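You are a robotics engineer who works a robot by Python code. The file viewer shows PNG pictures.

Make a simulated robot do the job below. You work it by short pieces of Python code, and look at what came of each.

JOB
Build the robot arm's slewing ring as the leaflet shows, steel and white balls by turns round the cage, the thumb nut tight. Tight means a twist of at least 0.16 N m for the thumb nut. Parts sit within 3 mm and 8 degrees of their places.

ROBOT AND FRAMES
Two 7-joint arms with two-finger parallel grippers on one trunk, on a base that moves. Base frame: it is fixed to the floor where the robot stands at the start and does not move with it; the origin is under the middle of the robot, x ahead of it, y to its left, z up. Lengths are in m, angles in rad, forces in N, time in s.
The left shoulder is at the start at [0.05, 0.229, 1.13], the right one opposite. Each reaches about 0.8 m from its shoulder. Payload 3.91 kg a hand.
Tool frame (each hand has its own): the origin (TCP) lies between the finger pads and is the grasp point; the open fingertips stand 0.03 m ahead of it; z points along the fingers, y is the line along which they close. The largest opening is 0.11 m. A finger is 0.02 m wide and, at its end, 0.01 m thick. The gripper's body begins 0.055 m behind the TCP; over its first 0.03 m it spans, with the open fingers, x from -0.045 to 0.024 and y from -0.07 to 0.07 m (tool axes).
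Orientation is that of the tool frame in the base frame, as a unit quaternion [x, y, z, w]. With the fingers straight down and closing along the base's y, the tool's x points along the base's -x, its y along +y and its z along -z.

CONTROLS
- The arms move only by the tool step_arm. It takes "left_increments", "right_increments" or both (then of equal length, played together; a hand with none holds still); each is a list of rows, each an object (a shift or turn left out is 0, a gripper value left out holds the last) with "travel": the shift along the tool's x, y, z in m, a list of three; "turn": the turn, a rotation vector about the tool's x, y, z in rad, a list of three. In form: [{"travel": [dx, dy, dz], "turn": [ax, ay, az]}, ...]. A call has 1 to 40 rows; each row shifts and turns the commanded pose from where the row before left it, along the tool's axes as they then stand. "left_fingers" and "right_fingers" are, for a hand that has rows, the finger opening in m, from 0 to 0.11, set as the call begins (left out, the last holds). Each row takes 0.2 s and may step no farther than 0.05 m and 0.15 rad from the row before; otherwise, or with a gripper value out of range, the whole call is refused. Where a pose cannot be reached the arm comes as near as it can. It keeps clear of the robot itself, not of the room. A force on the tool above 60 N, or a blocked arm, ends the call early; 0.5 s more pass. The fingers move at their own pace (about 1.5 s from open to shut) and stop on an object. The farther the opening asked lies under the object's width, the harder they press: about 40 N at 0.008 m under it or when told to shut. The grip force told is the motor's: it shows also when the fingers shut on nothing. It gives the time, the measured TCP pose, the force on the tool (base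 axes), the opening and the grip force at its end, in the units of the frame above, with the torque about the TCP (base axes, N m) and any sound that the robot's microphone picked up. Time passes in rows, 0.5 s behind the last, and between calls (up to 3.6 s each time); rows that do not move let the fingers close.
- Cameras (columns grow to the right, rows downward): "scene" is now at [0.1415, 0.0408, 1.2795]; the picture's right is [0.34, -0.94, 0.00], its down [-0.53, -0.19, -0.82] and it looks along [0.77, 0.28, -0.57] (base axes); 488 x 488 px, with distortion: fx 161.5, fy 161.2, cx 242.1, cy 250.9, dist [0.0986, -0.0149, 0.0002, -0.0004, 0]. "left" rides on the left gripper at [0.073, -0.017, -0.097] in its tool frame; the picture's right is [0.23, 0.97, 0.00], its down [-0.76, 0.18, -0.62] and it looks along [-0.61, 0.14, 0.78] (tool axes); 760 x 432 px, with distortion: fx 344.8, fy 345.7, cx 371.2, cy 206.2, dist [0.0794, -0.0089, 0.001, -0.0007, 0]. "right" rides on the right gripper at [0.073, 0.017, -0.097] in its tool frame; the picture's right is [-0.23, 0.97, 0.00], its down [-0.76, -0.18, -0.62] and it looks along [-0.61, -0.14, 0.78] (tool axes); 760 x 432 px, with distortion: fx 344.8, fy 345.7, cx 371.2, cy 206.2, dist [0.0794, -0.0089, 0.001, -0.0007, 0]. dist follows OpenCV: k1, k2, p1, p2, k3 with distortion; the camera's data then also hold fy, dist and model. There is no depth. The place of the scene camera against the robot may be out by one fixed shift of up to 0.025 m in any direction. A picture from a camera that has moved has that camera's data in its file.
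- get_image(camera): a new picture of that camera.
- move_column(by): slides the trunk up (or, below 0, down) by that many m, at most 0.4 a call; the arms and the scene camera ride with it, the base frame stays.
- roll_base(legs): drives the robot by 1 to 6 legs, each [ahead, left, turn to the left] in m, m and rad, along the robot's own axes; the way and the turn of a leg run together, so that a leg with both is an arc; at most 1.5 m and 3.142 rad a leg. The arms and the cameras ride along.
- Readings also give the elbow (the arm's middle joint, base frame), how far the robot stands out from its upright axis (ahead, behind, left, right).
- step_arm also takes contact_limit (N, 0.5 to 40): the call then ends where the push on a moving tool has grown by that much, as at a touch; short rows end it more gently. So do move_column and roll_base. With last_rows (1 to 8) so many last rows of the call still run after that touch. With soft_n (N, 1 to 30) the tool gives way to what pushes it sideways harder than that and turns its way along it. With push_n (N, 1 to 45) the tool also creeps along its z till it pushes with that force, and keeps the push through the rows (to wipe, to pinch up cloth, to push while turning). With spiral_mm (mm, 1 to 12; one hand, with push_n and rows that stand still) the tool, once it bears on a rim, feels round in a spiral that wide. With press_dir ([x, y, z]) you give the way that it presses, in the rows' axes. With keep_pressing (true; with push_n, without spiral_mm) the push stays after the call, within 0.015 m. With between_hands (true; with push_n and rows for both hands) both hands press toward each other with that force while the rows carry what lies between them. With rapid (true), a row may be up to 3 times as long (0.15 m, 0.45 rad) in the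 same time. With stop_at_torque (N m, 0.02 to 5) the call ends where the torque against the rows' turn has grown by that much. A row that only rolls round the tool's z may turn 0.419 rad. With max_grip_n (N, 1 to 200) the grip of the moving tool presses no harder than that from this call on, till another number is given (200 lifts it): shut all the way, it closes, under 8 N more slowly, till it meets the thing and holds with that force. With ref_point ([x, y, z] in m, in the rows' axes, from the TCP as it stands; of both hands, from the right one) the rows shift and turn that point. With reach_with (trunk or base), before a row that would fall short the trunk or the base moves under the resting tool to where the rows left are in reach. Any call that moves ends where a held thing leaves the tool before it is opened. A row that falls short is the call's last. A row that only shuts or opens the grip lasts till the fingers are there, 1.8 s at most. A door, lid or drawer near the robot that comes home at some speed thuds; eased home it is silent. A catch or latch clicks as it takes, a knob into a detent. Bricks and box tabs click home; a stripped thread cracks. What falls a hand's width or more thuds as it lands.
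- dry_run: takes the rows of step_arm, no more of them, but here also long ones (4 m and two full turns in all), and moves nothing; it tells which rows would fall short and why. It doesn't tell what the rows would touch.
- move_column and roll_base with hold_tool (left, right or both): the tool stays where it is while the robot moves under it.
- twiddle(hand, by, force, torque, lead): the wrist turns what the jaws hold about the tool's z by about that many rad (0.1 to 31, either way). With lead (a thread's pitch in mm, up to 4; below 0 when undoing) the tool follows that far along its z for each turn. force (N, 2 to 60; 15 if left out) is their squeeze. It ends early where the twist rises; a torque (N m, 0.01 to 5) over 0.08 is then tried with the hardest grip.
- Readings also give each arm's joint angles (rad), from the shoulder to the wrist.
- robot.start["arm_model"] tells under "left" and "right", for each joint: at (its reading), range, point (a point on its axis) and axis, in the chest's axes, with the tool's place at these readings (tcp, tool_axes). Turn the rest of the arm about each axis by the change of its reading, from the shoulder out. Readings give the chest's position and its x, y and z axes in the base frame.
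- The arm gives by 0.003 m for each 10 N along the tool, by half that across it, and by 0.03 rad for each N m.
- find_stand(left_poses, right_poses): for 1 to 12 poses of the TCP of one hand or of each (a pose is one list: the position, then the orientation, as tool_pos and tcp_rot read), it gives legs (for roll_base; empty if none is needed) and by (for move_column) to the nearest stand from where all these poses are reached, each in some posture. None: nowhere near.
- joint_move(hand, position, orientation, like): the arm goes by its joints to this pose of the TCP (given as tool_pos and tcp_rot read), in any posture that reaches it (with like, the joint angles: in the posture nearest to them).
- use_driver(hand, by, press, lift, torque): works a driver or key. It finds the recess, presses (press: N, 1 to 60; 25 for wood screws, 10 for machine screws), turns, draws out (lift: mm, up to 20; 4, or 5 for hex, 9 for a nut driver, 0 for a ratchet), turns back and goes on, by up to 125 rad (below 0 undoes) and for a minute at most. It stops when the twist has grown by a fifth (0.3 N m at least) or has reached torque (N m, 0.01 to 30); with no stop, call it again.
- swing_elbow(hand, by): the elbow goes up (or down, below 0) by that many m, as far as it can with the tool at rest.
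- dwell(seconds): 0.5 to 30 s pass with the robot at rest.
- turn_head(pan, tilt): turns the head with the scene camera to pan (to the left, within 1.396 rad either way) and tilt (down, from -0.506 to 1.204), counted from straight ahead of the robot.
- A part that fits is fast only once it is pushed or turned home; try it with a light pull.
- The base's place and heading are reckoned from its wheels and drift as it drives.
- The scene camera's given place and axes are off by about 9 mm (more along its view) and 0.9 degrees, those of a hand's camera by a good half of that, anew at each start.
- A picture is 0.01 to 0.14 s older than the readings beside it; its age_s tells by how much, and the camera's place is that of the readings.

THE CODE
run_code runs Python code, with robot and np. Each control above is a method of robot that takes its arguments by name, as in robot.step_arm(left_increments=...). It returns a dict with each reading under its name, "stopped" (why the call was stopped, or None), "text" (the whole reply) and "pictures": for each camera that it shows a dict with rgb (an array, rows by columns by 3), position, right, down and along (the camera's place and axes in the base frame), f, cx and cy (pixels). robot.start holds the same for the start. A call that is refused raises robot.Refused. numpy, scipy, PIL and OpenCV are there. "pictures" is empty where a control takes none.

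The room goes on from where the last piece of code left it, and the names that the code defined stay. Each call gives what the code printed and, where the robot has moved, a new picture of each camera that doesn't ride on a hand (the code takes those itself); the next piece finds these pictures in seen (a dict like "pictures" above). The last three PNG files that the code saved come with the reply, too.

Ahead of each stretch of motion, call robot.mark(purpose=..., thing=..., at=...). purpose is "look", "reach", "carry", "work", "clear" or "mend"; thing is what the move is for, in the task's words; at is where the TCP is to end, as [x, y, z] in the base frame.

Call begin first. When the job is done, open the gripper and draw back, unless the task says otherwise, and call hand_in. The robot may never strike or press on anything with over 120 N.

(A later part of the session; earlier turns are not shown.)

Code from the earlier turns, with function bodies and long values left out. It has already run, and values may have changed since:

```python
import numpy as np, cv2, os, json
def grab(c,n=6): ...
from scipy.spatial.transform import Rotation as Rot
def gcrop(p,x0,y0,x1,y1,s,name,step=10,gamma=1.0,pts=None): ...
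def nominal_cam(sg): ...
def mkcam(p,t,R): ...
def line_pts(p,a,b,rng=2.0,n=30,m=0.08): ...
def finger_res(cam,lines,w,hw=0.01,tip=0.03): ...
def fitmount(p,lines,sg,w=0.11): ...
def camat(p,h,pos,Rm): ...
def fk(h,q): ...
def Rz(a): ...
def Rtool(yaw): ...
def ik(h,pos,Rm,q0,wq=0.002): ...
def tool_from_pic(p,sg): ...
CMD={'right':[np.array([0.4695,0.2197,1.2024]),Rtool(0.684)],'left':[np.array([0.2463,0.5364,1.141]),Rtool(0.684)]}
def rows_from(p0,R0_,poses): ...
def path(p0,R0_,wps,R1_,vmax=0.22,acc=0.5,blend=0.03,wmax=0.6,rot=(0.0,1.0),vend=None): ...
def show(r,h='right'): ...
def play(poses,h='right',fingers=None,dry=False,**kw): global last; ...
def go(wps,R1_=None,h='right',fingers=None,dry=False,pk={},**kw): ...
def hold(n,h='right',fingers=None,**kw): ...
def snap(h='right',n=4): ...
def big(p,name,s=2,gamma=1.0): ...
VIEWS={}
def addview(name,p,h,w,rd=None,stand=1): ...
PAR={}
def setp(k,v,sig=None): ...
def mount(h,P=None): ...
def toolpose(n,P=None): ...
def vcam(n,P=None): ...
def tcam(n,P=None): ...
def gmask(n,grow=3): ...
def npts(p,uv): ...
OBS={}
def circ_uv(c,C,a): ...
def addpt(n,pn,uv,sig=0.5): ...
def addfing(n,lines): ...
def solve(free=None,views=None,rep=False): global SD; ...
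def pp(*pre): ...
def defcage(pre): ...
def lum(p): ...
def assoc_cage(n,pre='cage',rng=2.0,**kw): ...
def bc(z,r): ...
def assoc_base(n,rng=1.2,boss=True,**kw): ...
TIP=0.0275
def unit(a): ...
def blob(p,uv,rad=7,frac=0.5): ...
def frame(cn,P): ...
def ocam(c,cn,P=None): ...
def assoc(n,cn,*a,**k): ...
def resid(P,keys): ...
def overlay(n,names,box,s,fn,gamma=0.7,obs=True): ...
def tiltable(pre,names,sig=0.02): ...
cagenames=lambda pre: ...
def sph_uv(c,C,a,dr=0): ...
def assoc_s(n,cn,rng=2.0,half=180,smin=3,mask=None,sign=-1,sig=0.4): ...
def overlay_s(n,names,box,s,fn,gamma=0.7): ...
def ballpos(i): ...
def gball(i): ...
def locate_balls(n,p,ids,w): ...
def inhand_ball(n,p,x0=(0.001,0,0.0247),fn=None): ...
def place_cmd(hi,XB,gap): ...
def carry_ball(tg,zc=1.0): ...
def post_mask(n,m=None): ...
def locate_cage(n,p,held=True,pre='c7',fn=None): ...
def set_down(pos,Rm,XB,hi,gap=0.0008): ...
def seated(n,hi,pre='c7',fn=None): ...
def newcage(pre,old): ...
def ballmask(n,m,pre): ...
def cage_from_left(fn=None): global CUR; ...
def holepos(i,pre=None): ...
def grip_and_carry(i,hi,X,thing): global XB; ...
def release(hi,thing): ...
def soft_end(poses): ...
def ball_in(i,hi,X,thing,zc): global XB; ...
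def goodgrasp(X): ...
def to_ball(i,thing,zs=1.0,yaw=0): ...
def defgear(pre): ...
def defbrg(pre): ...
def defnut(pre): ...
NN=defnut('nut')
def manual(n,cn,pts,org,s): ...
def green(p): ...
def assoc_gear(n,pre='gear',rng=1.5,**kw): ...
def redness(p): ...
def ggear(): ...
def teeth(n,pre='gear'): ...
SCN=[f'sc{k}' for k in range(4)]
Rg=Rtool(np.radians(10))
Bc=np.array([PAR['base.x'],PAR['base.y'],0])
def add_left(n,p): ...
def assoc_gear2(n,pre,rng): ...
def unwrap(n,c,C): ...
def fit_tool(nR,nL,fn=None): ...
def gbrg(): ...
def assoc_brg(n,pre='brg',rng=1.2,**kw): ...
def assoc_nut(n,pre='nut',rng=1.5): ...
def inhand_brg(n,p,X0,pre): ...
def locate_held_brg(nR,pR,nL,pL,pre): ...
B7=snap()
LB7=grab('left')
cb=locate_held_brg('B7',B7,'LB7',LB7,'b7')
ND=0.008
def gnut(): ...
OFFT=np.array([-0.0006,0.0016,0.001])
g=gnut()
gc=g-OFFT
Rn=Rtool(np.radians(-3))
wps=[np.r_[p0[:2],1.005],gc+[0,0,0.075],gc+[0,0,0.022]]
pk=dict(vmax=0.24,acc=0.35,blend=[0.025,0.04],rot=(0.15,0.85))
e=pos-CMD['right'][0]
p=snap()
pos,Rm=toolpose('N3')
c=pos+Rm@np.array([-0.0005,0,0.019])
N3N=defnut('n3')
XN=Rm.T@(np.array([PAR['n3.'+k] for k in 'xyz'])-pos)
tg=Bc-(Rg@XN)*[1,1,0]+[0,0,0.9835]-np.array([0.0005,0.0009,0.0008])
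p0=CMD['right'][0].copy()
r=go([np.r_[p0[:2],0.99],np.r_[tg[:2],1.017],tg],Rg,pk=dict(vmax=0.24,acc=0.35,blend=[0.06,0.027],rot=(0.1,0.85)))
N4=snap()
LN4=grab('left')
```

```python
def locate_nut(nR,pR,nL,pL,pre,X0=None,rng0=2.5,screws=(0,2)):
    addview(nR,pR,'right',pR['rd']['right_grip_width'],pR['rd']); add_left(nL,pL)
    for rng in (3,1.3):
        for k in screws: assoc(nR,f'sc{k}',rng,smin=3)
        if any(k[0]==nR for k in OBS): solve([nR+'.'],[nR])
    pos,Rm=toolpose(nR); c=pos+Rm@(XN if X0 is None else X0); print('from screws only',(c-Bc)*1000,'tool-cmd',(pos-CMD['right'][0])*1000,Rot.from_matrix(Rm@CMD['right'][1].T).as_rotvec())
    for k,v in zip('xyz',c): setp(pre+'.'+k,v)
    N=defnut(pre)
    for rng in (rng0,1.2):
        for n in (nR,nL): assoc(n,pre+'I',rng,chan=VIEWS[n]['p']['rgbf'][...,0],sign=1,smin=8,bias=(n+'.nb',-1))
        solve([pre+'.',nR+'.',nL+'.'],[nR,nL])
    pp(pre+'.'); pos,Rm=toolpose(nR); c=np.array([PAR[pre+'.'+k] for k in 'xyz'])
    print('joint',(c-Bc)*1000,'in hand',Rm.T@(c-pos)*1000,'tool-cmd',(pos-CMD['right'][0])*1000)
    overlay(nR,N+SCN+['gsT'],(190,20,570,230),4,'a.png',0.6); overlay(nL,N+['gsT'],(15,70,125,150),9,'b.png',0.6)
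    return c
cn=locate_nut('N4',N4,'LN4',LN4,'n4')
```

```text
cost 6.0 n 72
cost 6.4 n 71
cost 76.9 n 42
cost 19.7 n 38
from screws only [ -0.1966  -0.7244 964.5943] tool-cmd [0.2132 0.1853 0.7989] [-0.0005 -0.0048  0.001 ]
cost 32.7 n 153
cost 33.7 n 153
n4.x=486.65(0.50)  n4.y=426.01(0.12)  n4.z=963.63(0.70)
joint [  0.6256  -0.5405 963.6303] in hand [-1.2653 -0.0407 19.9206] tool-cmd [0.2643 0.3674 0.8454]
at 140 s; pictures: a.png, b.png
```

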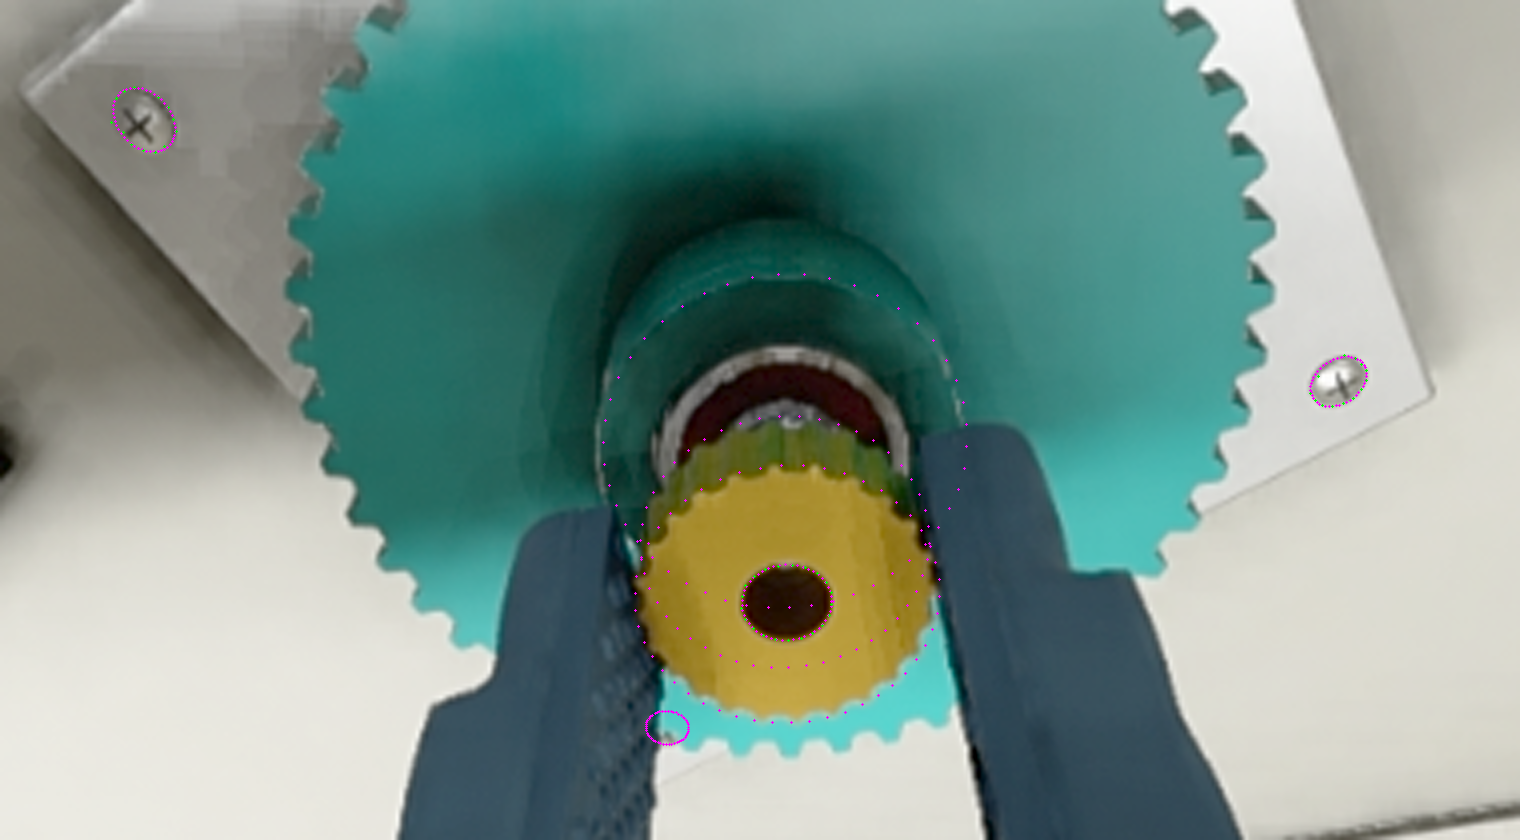

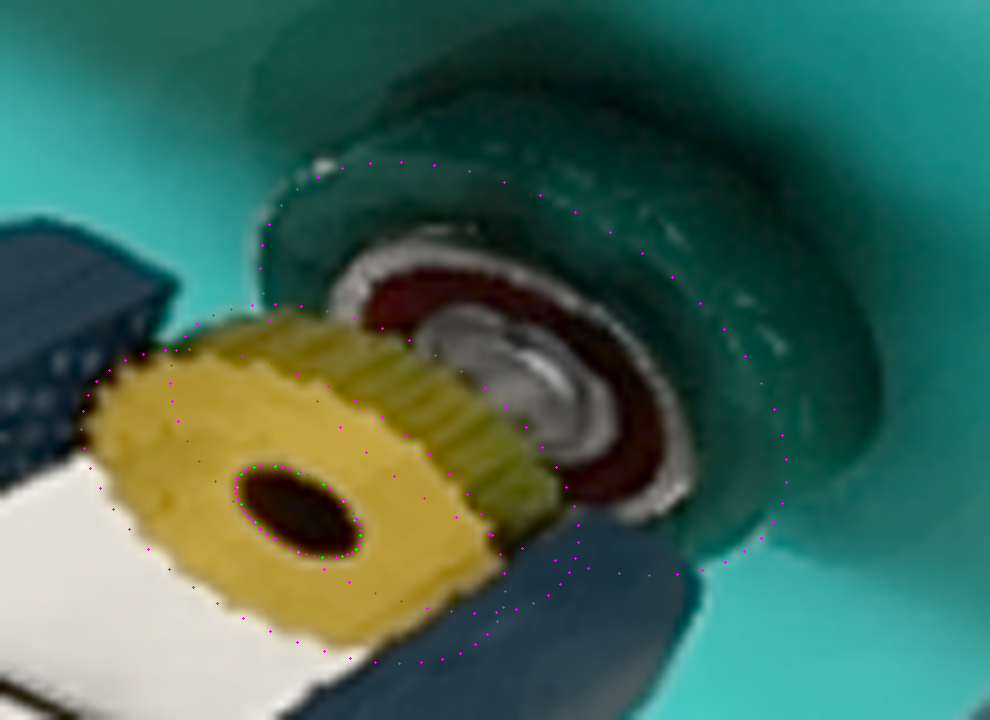

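```python
p0=CMD['right'][0].copy(); corr=np.array([-0.0003,0.0006,0])
dzs=np.cumsum([0.0008,0.0012]+[0.001]*8); print(dzs[-1])
r=play([(p0+corr*min(1,(i+1)/2)-[0,0,d],Rg) for i,d in enumerate(dzs)],contact_limit=3)
N5=snap(); LN5=grab('left')
XN=np.array([-0.0009,0,0.0194])
cn=locate_nut('N5',N5,'LN5',LN5,'n5')
```

```text
0.010000000000000002
t 142.1 stop stopped in row 10 (right hand): the force on the tool changed by as much as was asked; the commanded pose now lies on the row's line, as far along as the tool got pos [0.4852 0.4263 0.9767] d(mm) [0.5 0.2 4. ] drot [-0.002 -0.004  0.002] F [-0.1, 0.9, -0.9] T [0.01, 0.01, -0.02] w 0.0288 gf 17.0
   q [1.539, 0.188, -1.4, 1.253, -1.656, 1.719, -1.58] elbow [0.5146, 0.1325, 1.124] chest z 1.132
   >> right joints allow a turn about the tool's z of: [4.538, -1.396]
   >> stopped in row 10 (right hand): the force on the tool changed by as much as was asked; the commanded pose now lies on the row's line, as far along as the tool got
cost 4.9 n 71
cost 4.5 n 71
cost 71.7 n 41
cost 32.1 n 39
from screws only [ -0.0731   0.0938 957.3537] tool-cmd [0.2143 0.4148 4.0487] [-0.0011 -0.0054  0.0007]
cost 41.9 n 154
cost 40.9 n 154
n5.x=485.37(0.51)  n5.y=426.71(0.12)  n5.z=958.19(0.72)
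joint [ -0.6545   0.1589 958.1858] in hand [-0.3146  0.1061 18.5796] tool-cmd [0.2352 0.4842 4.0638]
at 142 s; pictures: scene, a.png, b.png
```

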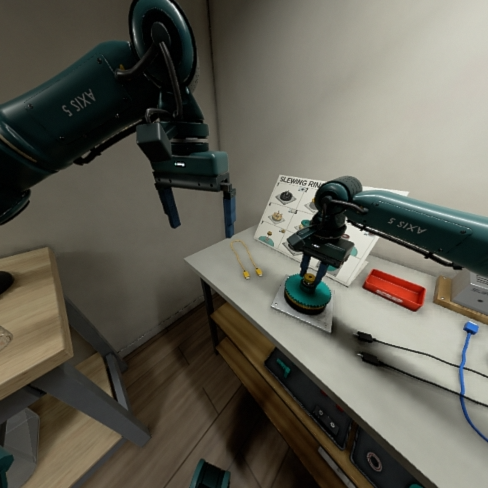

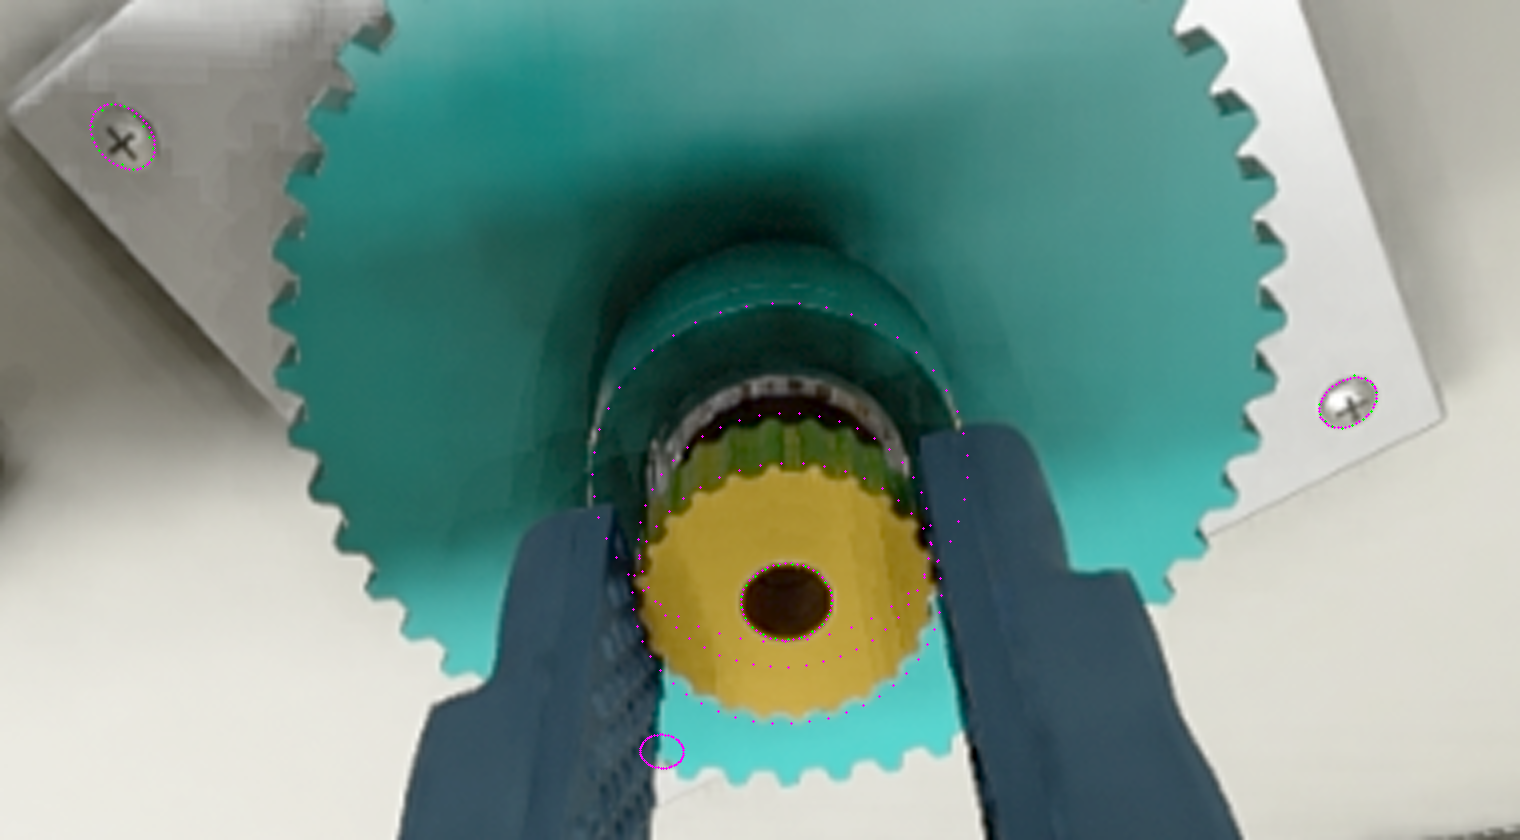

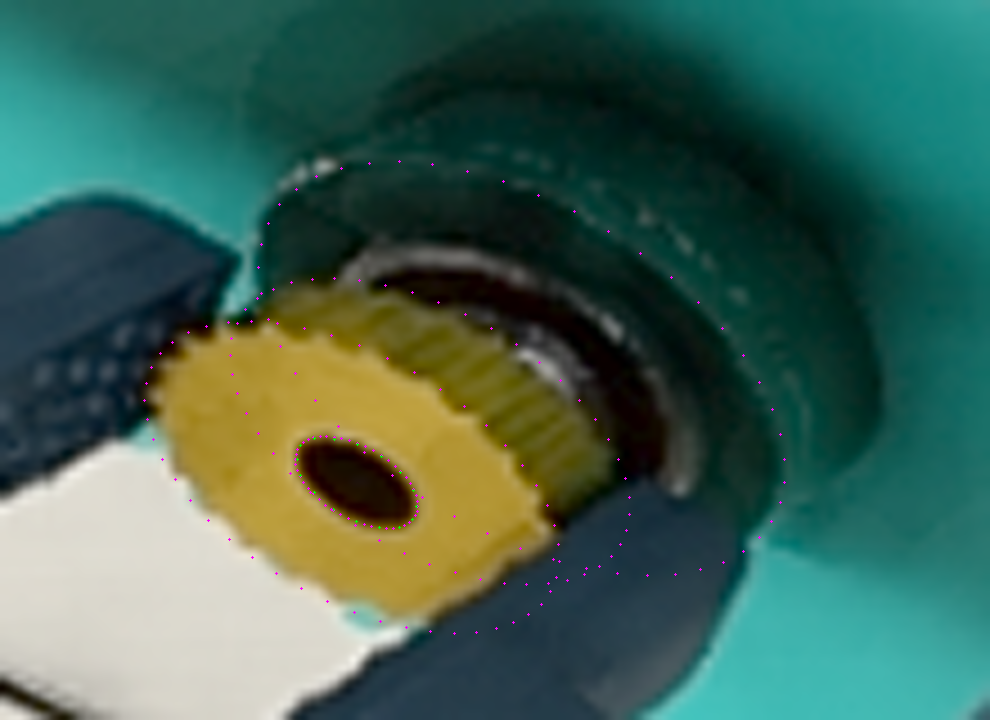

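```python
def resync(r,off=(0.0003,0.0005,0.0007)):
    global last
    last=r; q=Rot.from_quat(r['right_tcp_rot']).as_matrix(); yaw=np.arctan2(-q[1,0],-q[0,0])
    CMD['right']=[np.array(r['right_tool_pos'])-off,Rtool(yaw)]; return yaw
robot.mark(purpose='work',thing='thumb nut',at=[round(Bc[0],4),round(Bc[1],4),0.971])
turns=[0.15,0.3]+[0.38]*9+[0.28,0.12]; print(sum(turns))
r=robot.step_arm(right_increments=[{'turn':[0,0,t]} for t in turns],push_n=4,stop_at_torque=0.15)
print(r['text']); yaw=resync(r); print(np.degrees(yaw))
N6=snap(); LN6=grab('left'); big(N6,'a.png',gamma=0.7); gcrop(LN6,0,0,220,190,6,'b.png',gamma=0.7)
```

```text
4.2700000000000005
time: 145.4
left_tool_pos: [0.2473, 0.5363, 1.1406]
left_tcp_rot: [-0.336, 0.942, 0.001, -0.001]
left_ft_force: [-0.5, 0.2, 0.5]
left_wrist_torque: [0.06, -0.01, 0.04]
left_grip_width: 0.1101
left_grip_force: 0.0
left_joint angles: [1.855, 0.831, -1.278, 1.806, -1.239, 2.002, -2.063]
left_elbow: [-0.0094, 0.6217, 1.196]
right_tool_pos: [0.4854, 0.4256, 0.976]
right_tcp_rot: [0.888, -0.46, 0.001, 0.0]
right_ft_force: [0.9, -0.2, 1.5]
right_wrist_torque: [-0.03, -0.03, 0.04]
right_grip_width: 0.0287
right_grip_force: 19.2
right_joint angles: [1.47, 0.173, -1.29, 1.25, -1.756, 1.787, 2.684]
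right_elbow: [0.5093, 0.1339, 1.1027]
right joints allow a turn about the tool's z of: [0.349, -5.585]
trunk travel left (down, up): [-0.351, 0.152]
robot x, y, heading: [0.0648, 0.1096, 0.688]
stands out: [0.581, 0.295, 0.513, 0.333]
chest position: [0.0668, 0.1108, 1.1321]
chest axes: [[0.7746, 0.6324, 0.0001], [-0.6324, 0.7746, 0.0001], [-0.0001, -0.0002, 1.0]]
head pan, tilt: [0.349, 0.602]
125.23001204266316
at 145 s; pictures: scene, a.png, b.png
```

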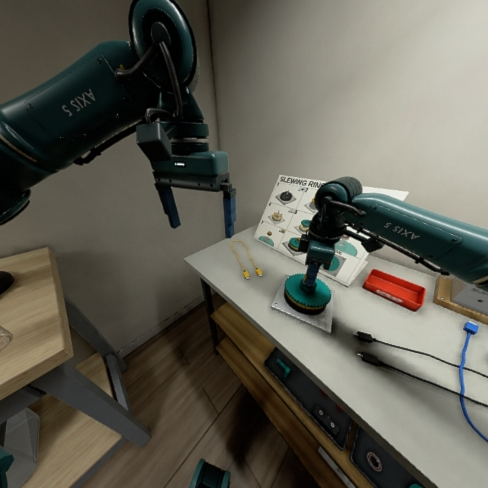

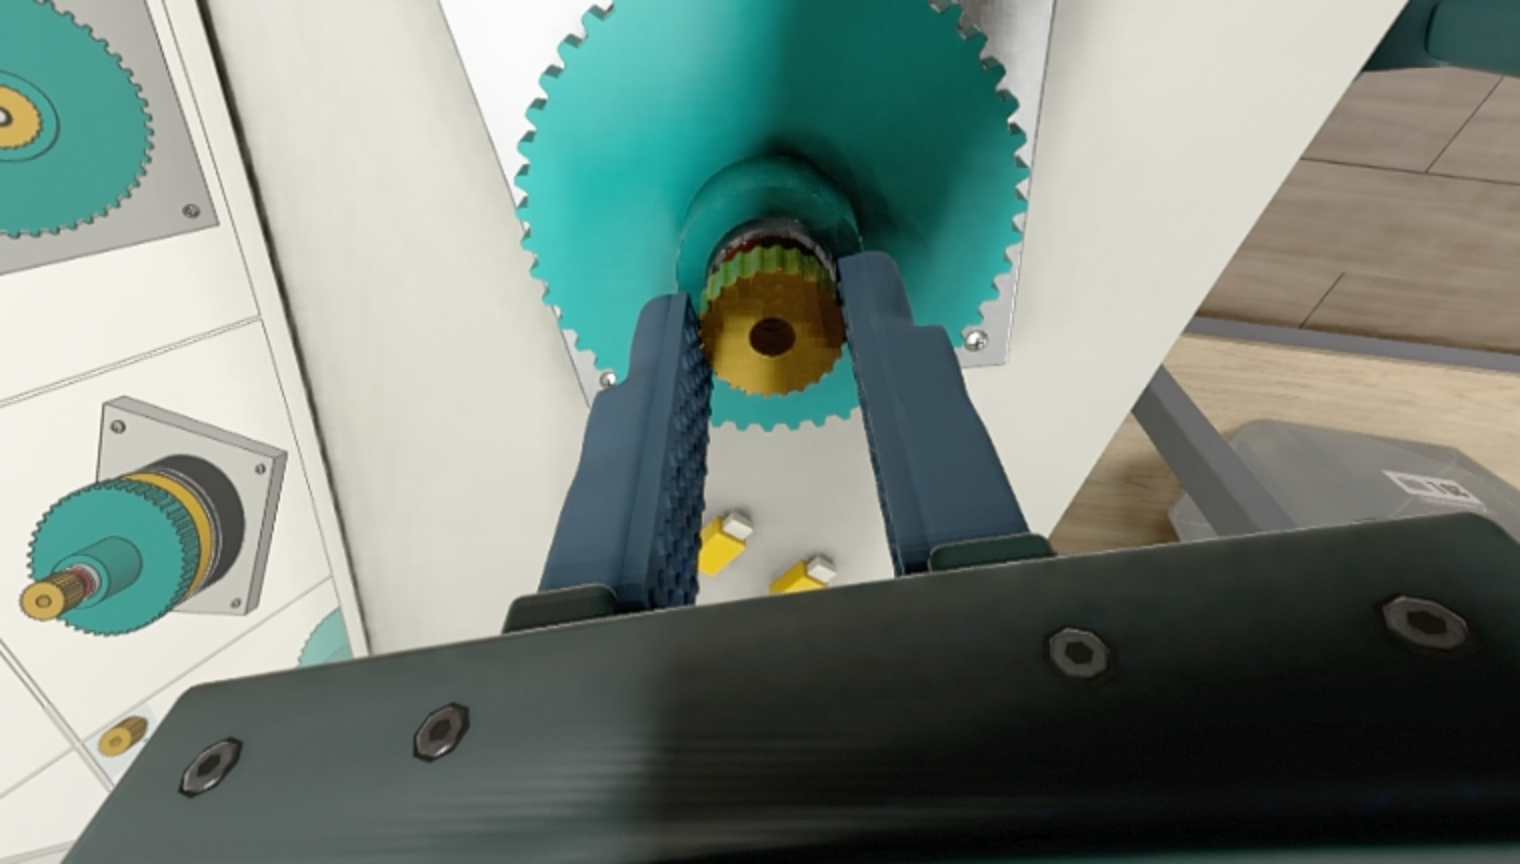

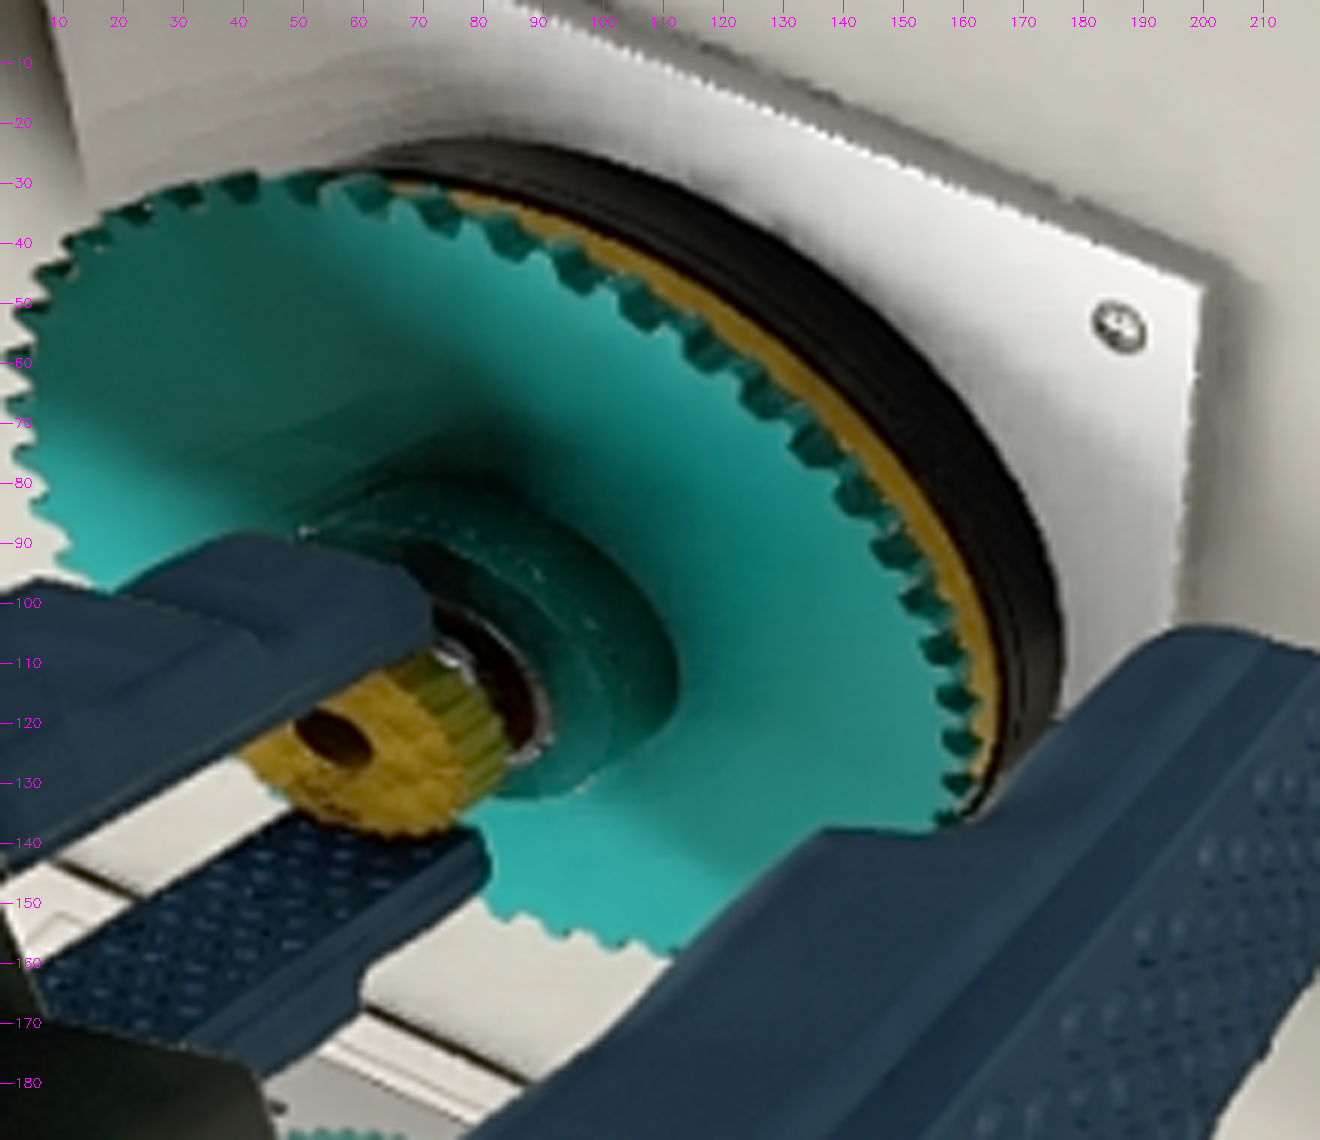

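```python
def nut_height(nL,pL,z0):
    if nL not in VIEWS: add_left(nL,pL)
    pre='nh'+nL; setp(pre+'.x',PAR['base.x'],0.00015); setp(pre+'.y',PAR['base.y'],0.00015); setp(pre+'.z',z0); N=defnut(pre)
    for rng in (2.5,1.2):
        assoc(nL,pre+'I',rng,chan=pL['rgbf'][...,0],sign=1,smin=5,bias=(nL+'.nb',-1)); solve([pre+'.',nL+'.nb'],[nL])
    pp(pre+'.'); return PAR[pre+'.z'],N
z5,_=nut_height('LN5',LN5,0.9578); z6,_=nut_height('LN6',LN6,0.9568); print(z5,z6,(z5-z6)/4.27*2*np.pi)
assert z5-z6>0.0004
r=robot.twiddle(hand='right',by=31,force=15,torque=0.25,lead=1.4)
print(r['text']); yaw=resync(r); print(np.degrees(yaw))
N7=snap(); LN7=grab('left'); big(N7,'a.png',gamma=0.7); gcrop(LN7,0,0,220,190,6,'b.png',gamma=0.7)
```

```text
cost 6.5 n 96
cost 6.4 n 96
nhLN5.x=486.04(0.15)  nhLN5.y=426.59(0.07)  nhLN5.z=957.57(0.17)
cost 4.8 n 71
cost 4.6 n 71
cost 12.6 n 80
cost 12.2 n 80
nhLN6.x=486.04(0.15)  nhLN6.y=426.61(0.08)  nhLN6.z=956.71(0.18)
0.9575668088344806 0.9567103761797606 0.0012602166446664235
time: 206.4
left_tool_pos: [0.2473, 0.5365, 1.1405]
left_tcp_rot: [-0.335, 0.942, 0.001, -0.001]
left_ft_force: [0.0, 0.0, -0.5]
left_mean force: [0.03, -0.04, 0.09]
left_wrist_torque: [0.02, 0.02, 0.02]
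left_grip_width: 0.1101
left_grip_force: 0.0
left_joint angles: [1.855, 0.831, -1.278, 1.806, -1.239, 2.002, -2.063]
left_elbow: [-0.0094, 0.6217, 1.196]
right_tool_pos: [0.4854, 0.4284, 0.9736]
right_tcp_rot: [0.885, -0.466, 0.002, 0.001]
right_ft_force: [-0.2, 0.0, -0.3]
right_mean force: [0.08, 0.12, 0.03]
right_wrist_torque: [0.01, 0.0, 0.0]
right_grip_width: 0.0449
right_grip_force: 0.1
right_joint angles: [1.553, 0.188, -1.433, 1.244, -1.632, 1.698, 2.704]
right_elbow: [0.5137, 0.1304, 1.1275]
trunk travel left (down, up): [-0.351, 0.152]
robot x, y, heading: [0.0648, 0.1096, 0.688]
stands out: [0.581, 0.295, 0.514, 0.333]
chest position: [0.0668, 0.111, 1.1321]
chest axes: [[0.7746, 0.6324, 0.0], [-0.6324, 0.7746, 0.0], [0.0, 0.0, 1.0]]
head pan, tilt: [0.349, 0.602]
fingers rolled: 15.708
strokes: 6
124.46156258595065
at 206 s; pictures: scene, a.png, b.png
```

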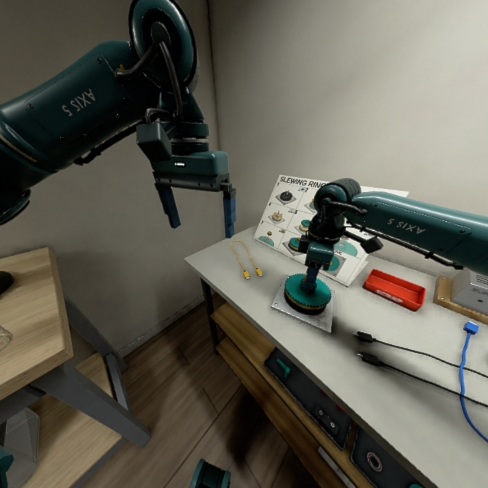

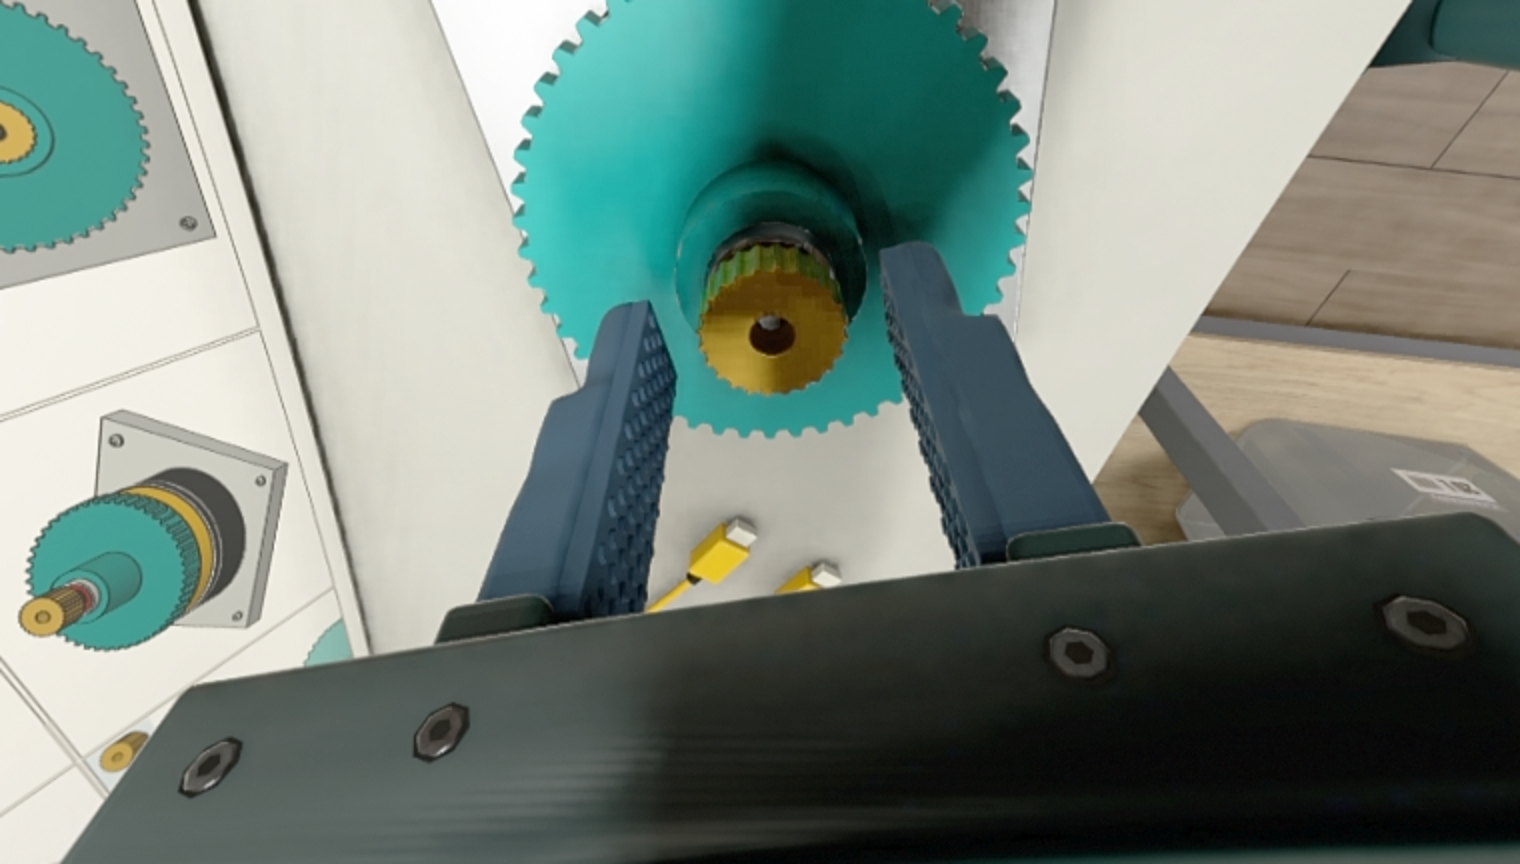

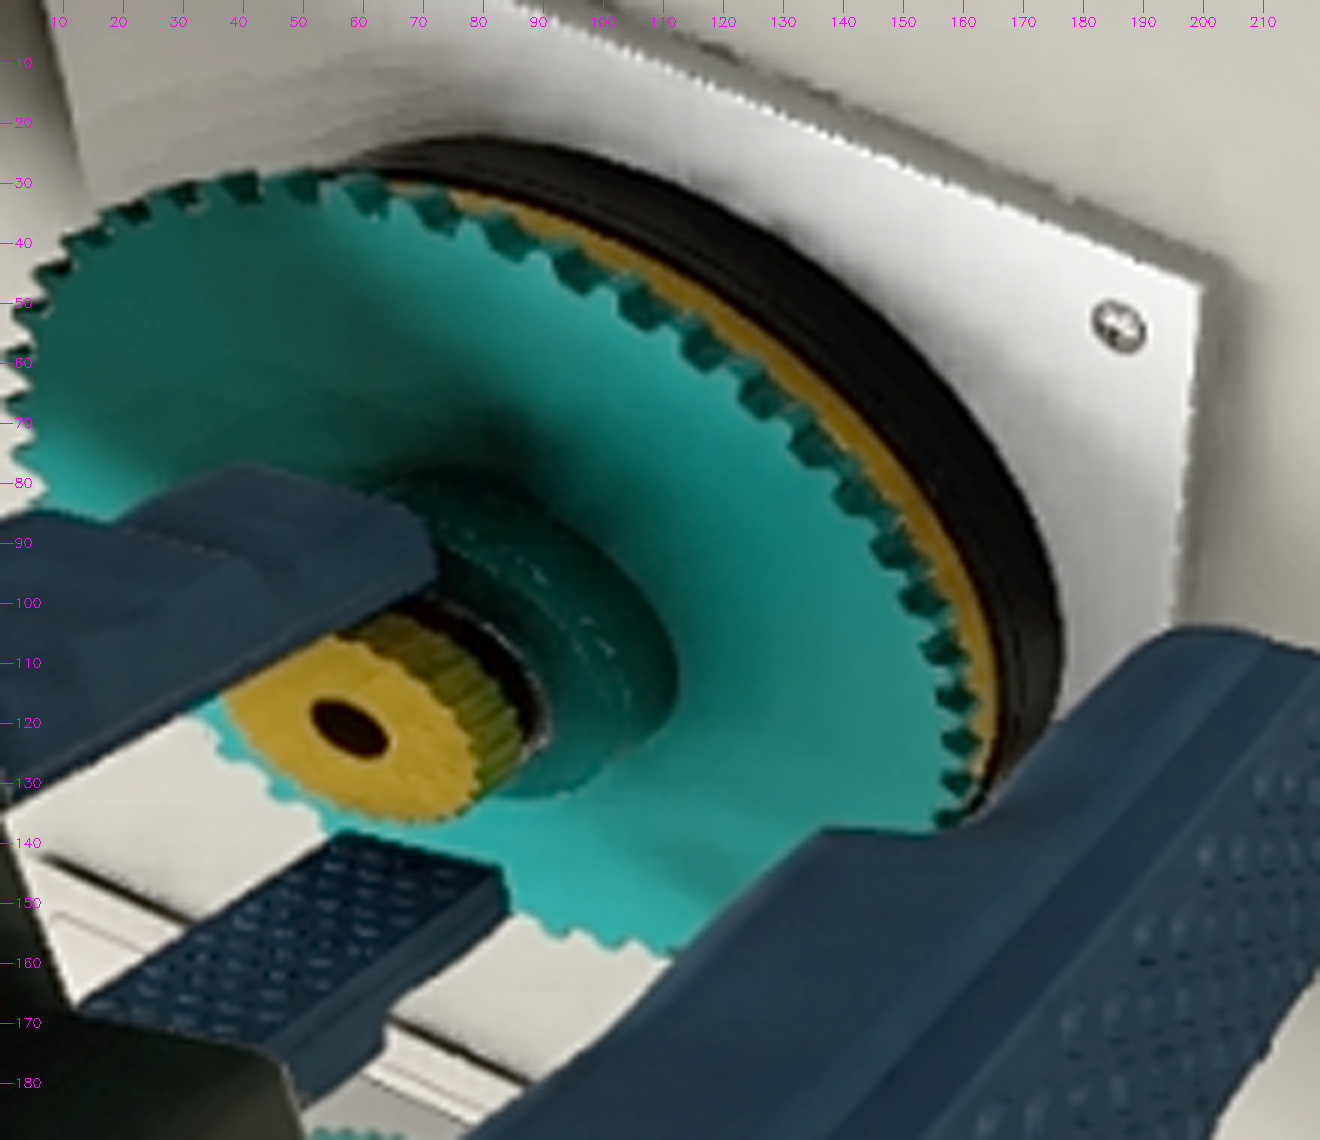

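```python
z7,_=nut_height('LN7',LN7,0.954); print(z7,(z6-z7)/15.708*2*np.pi)
assert z6-z7>0.002
r=robot.twiddle(hand='right',by=20,force=15,torque=0.25,lead=1.25)
print(r['stopped']); print('\n'.join(l for l in r['text'].split('\n') if not l.startswith('left'))); yaw=resync(r); print(np.degrees(yaw))
N8=snap(); LN8=grab('left'); big(N8,'a.png',gamma=0.7); gcrop(LN8,0,0,220,190,6,'b.png',gamma=0.7)
```

```text
cost 6.1 n 72
cost 6.7 n 71
cost 7.6 n 80
cost 8.2 n 80
nhLN7.x=486.04(0.15)  nhLN7.y=426.61(0.08)  nhLN7.z=953.66(0.18)
0.9536578506143653 0.0012210073709117803
the twist at the wrist rose to the torque asked for
time: 254.7
right_tool_pos: [0.4849, 0.4273, 0.9726]
right_tcp_rot: [0.983, -0.186, 0.002, 0.0]
right_ft_force: [0.4, -0.3, 0.6]
right_mean force: [0.05, 0.24, 0.0]
right_wrist_torque: [0.03, 0.01, -0.02]
right_grip_width: 0.0444
right_grip_force: 0.1
right_joint angles: [1.574, 0.195, -1.47, 1.251, -1.602, 1.669, 2.112]
right_elbow: [0.5164, 0.1296, 1.1348]
trunk travel left (down, up): [-0.351, 0.152]
robot x, y, heading: [0.0648, 0.1096, 0.688]
stands out: [0.584, 0.295, 0.514, 0.334]
chest position: [0.0668, 0.111, 1.1321]
chest axes: [[0.7746, 0.6324, 0.0], [-0.6324, 0.7746, 0.0], [0.0, 0.0, 1.0]]
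head pan, tilt: [0.349, 0.602]
fingers rolled: 8.727
strokes: 5
stopped: the twist at the wrist rose to the torque asked for
158.57062855314678
at 255 s; pictures: scene, a.png, b.png
```

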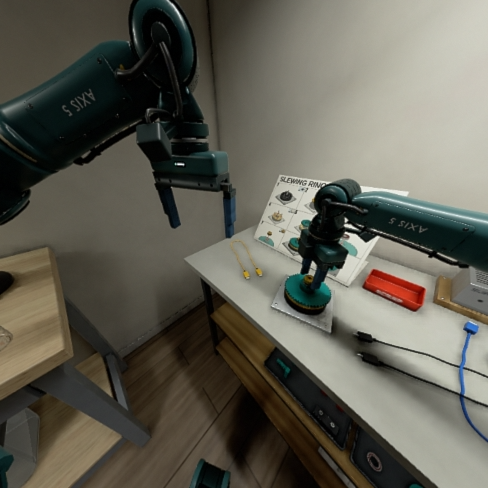

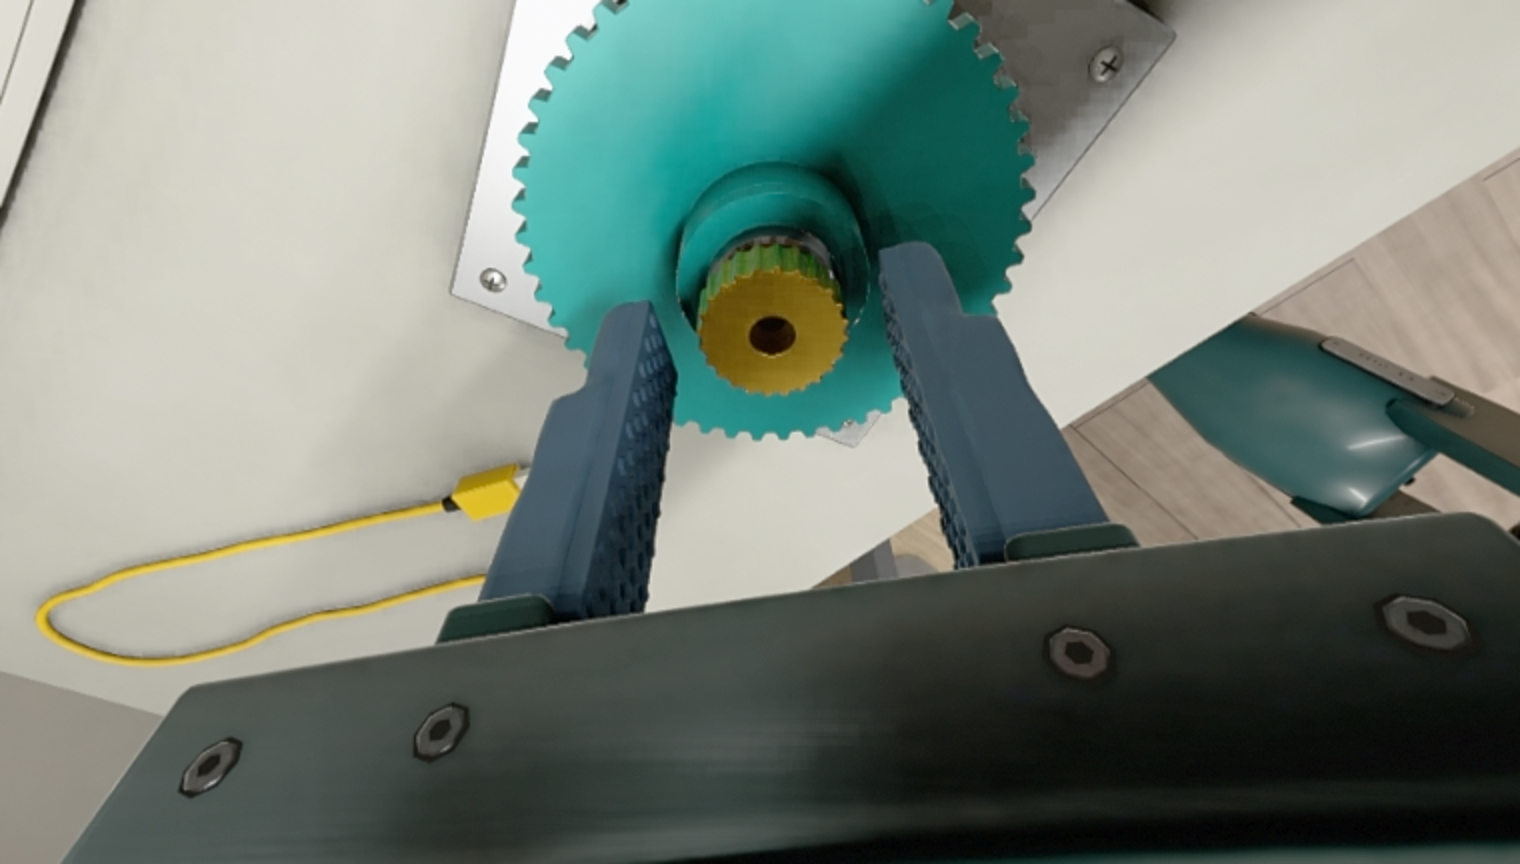

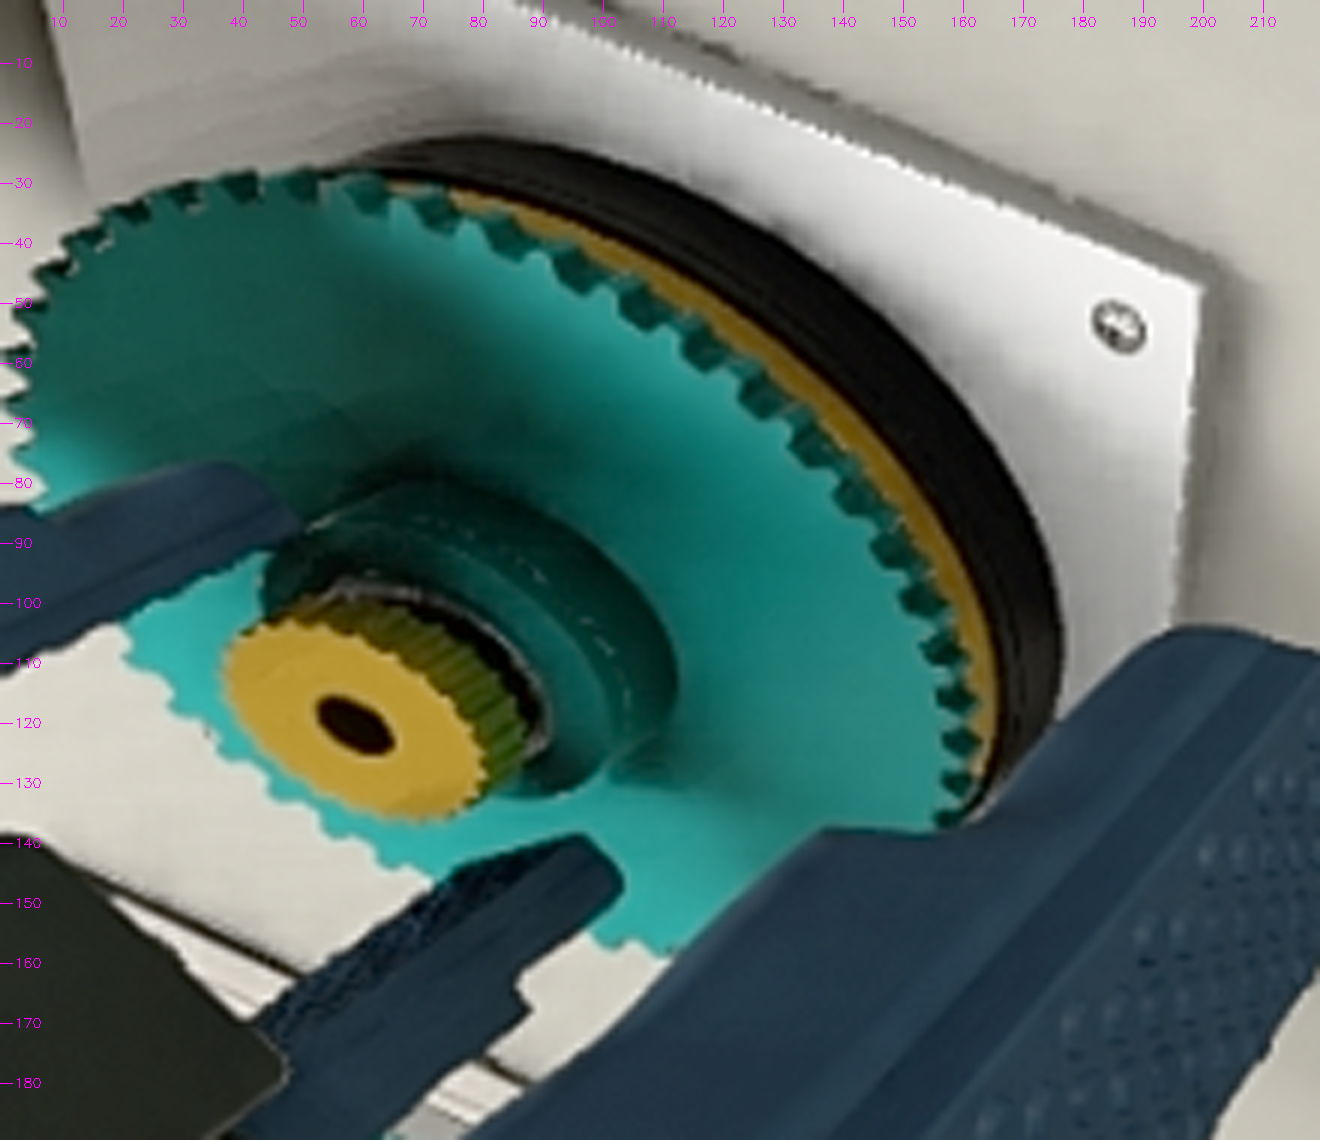

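```python
z8,N=nut_height('LN8',LN8,0.9526); print(z8,'sank',(z7-z8)*1000,'mm =',(z7-z8)/0.00125*2*np.pi,'rad')
print('nut top - bearing top: on tray',(PAR['nut.z']-PAR['brg.z'])*1000,' built',(z8-PAR['b7.z'])*1000)
# bearing thickness from the side views while it was held
for n,pre in (('LB4','b4'),('LB5','b5'),('B4','b4'),('B5','b5')):
    assoc(n,pre+'D',2.0,arc=(0,45),chan=green(VIEWS[n]['p']),sign=-1,smin=5)
for k in [k for k in OBS if k[1]=='brgD']: OBS.pop(k)
solve(['brg.h'],['LB4','LB5','B4','B5']); pp('brg.h')
S9=grab('scene',8); gcrop(S9,275,240,345,325,14,'a.png',step=0,gamma=0.7)
overlay('LN8',N+['b7O'],(25,85,110,145),14,'b.png',0.6,obs=False)
gcrop(N8,335,105,440,205,11,'c.png',step=0,gamma=0.5)
```

```text
cost 5.1 n 72
cost 5.0 n 71
cost 5.8 n 80
cost 6.2 n 80
nhLN8.x=486.05(0.15)  nhLN8.y=426.68(0.07)  nhLN8.z=952.62(0.18)
0.9526188332710638 sank 1.0390173433014738 mm = 5.222670804269271 rad
nut top - bearing top: on tray 7.00019448988809  built 16.076739284492938
cost 212.0 n 619
brg.h=7.93(0.05)
at 255 s; pictures: a.png, b.png, c.png
```

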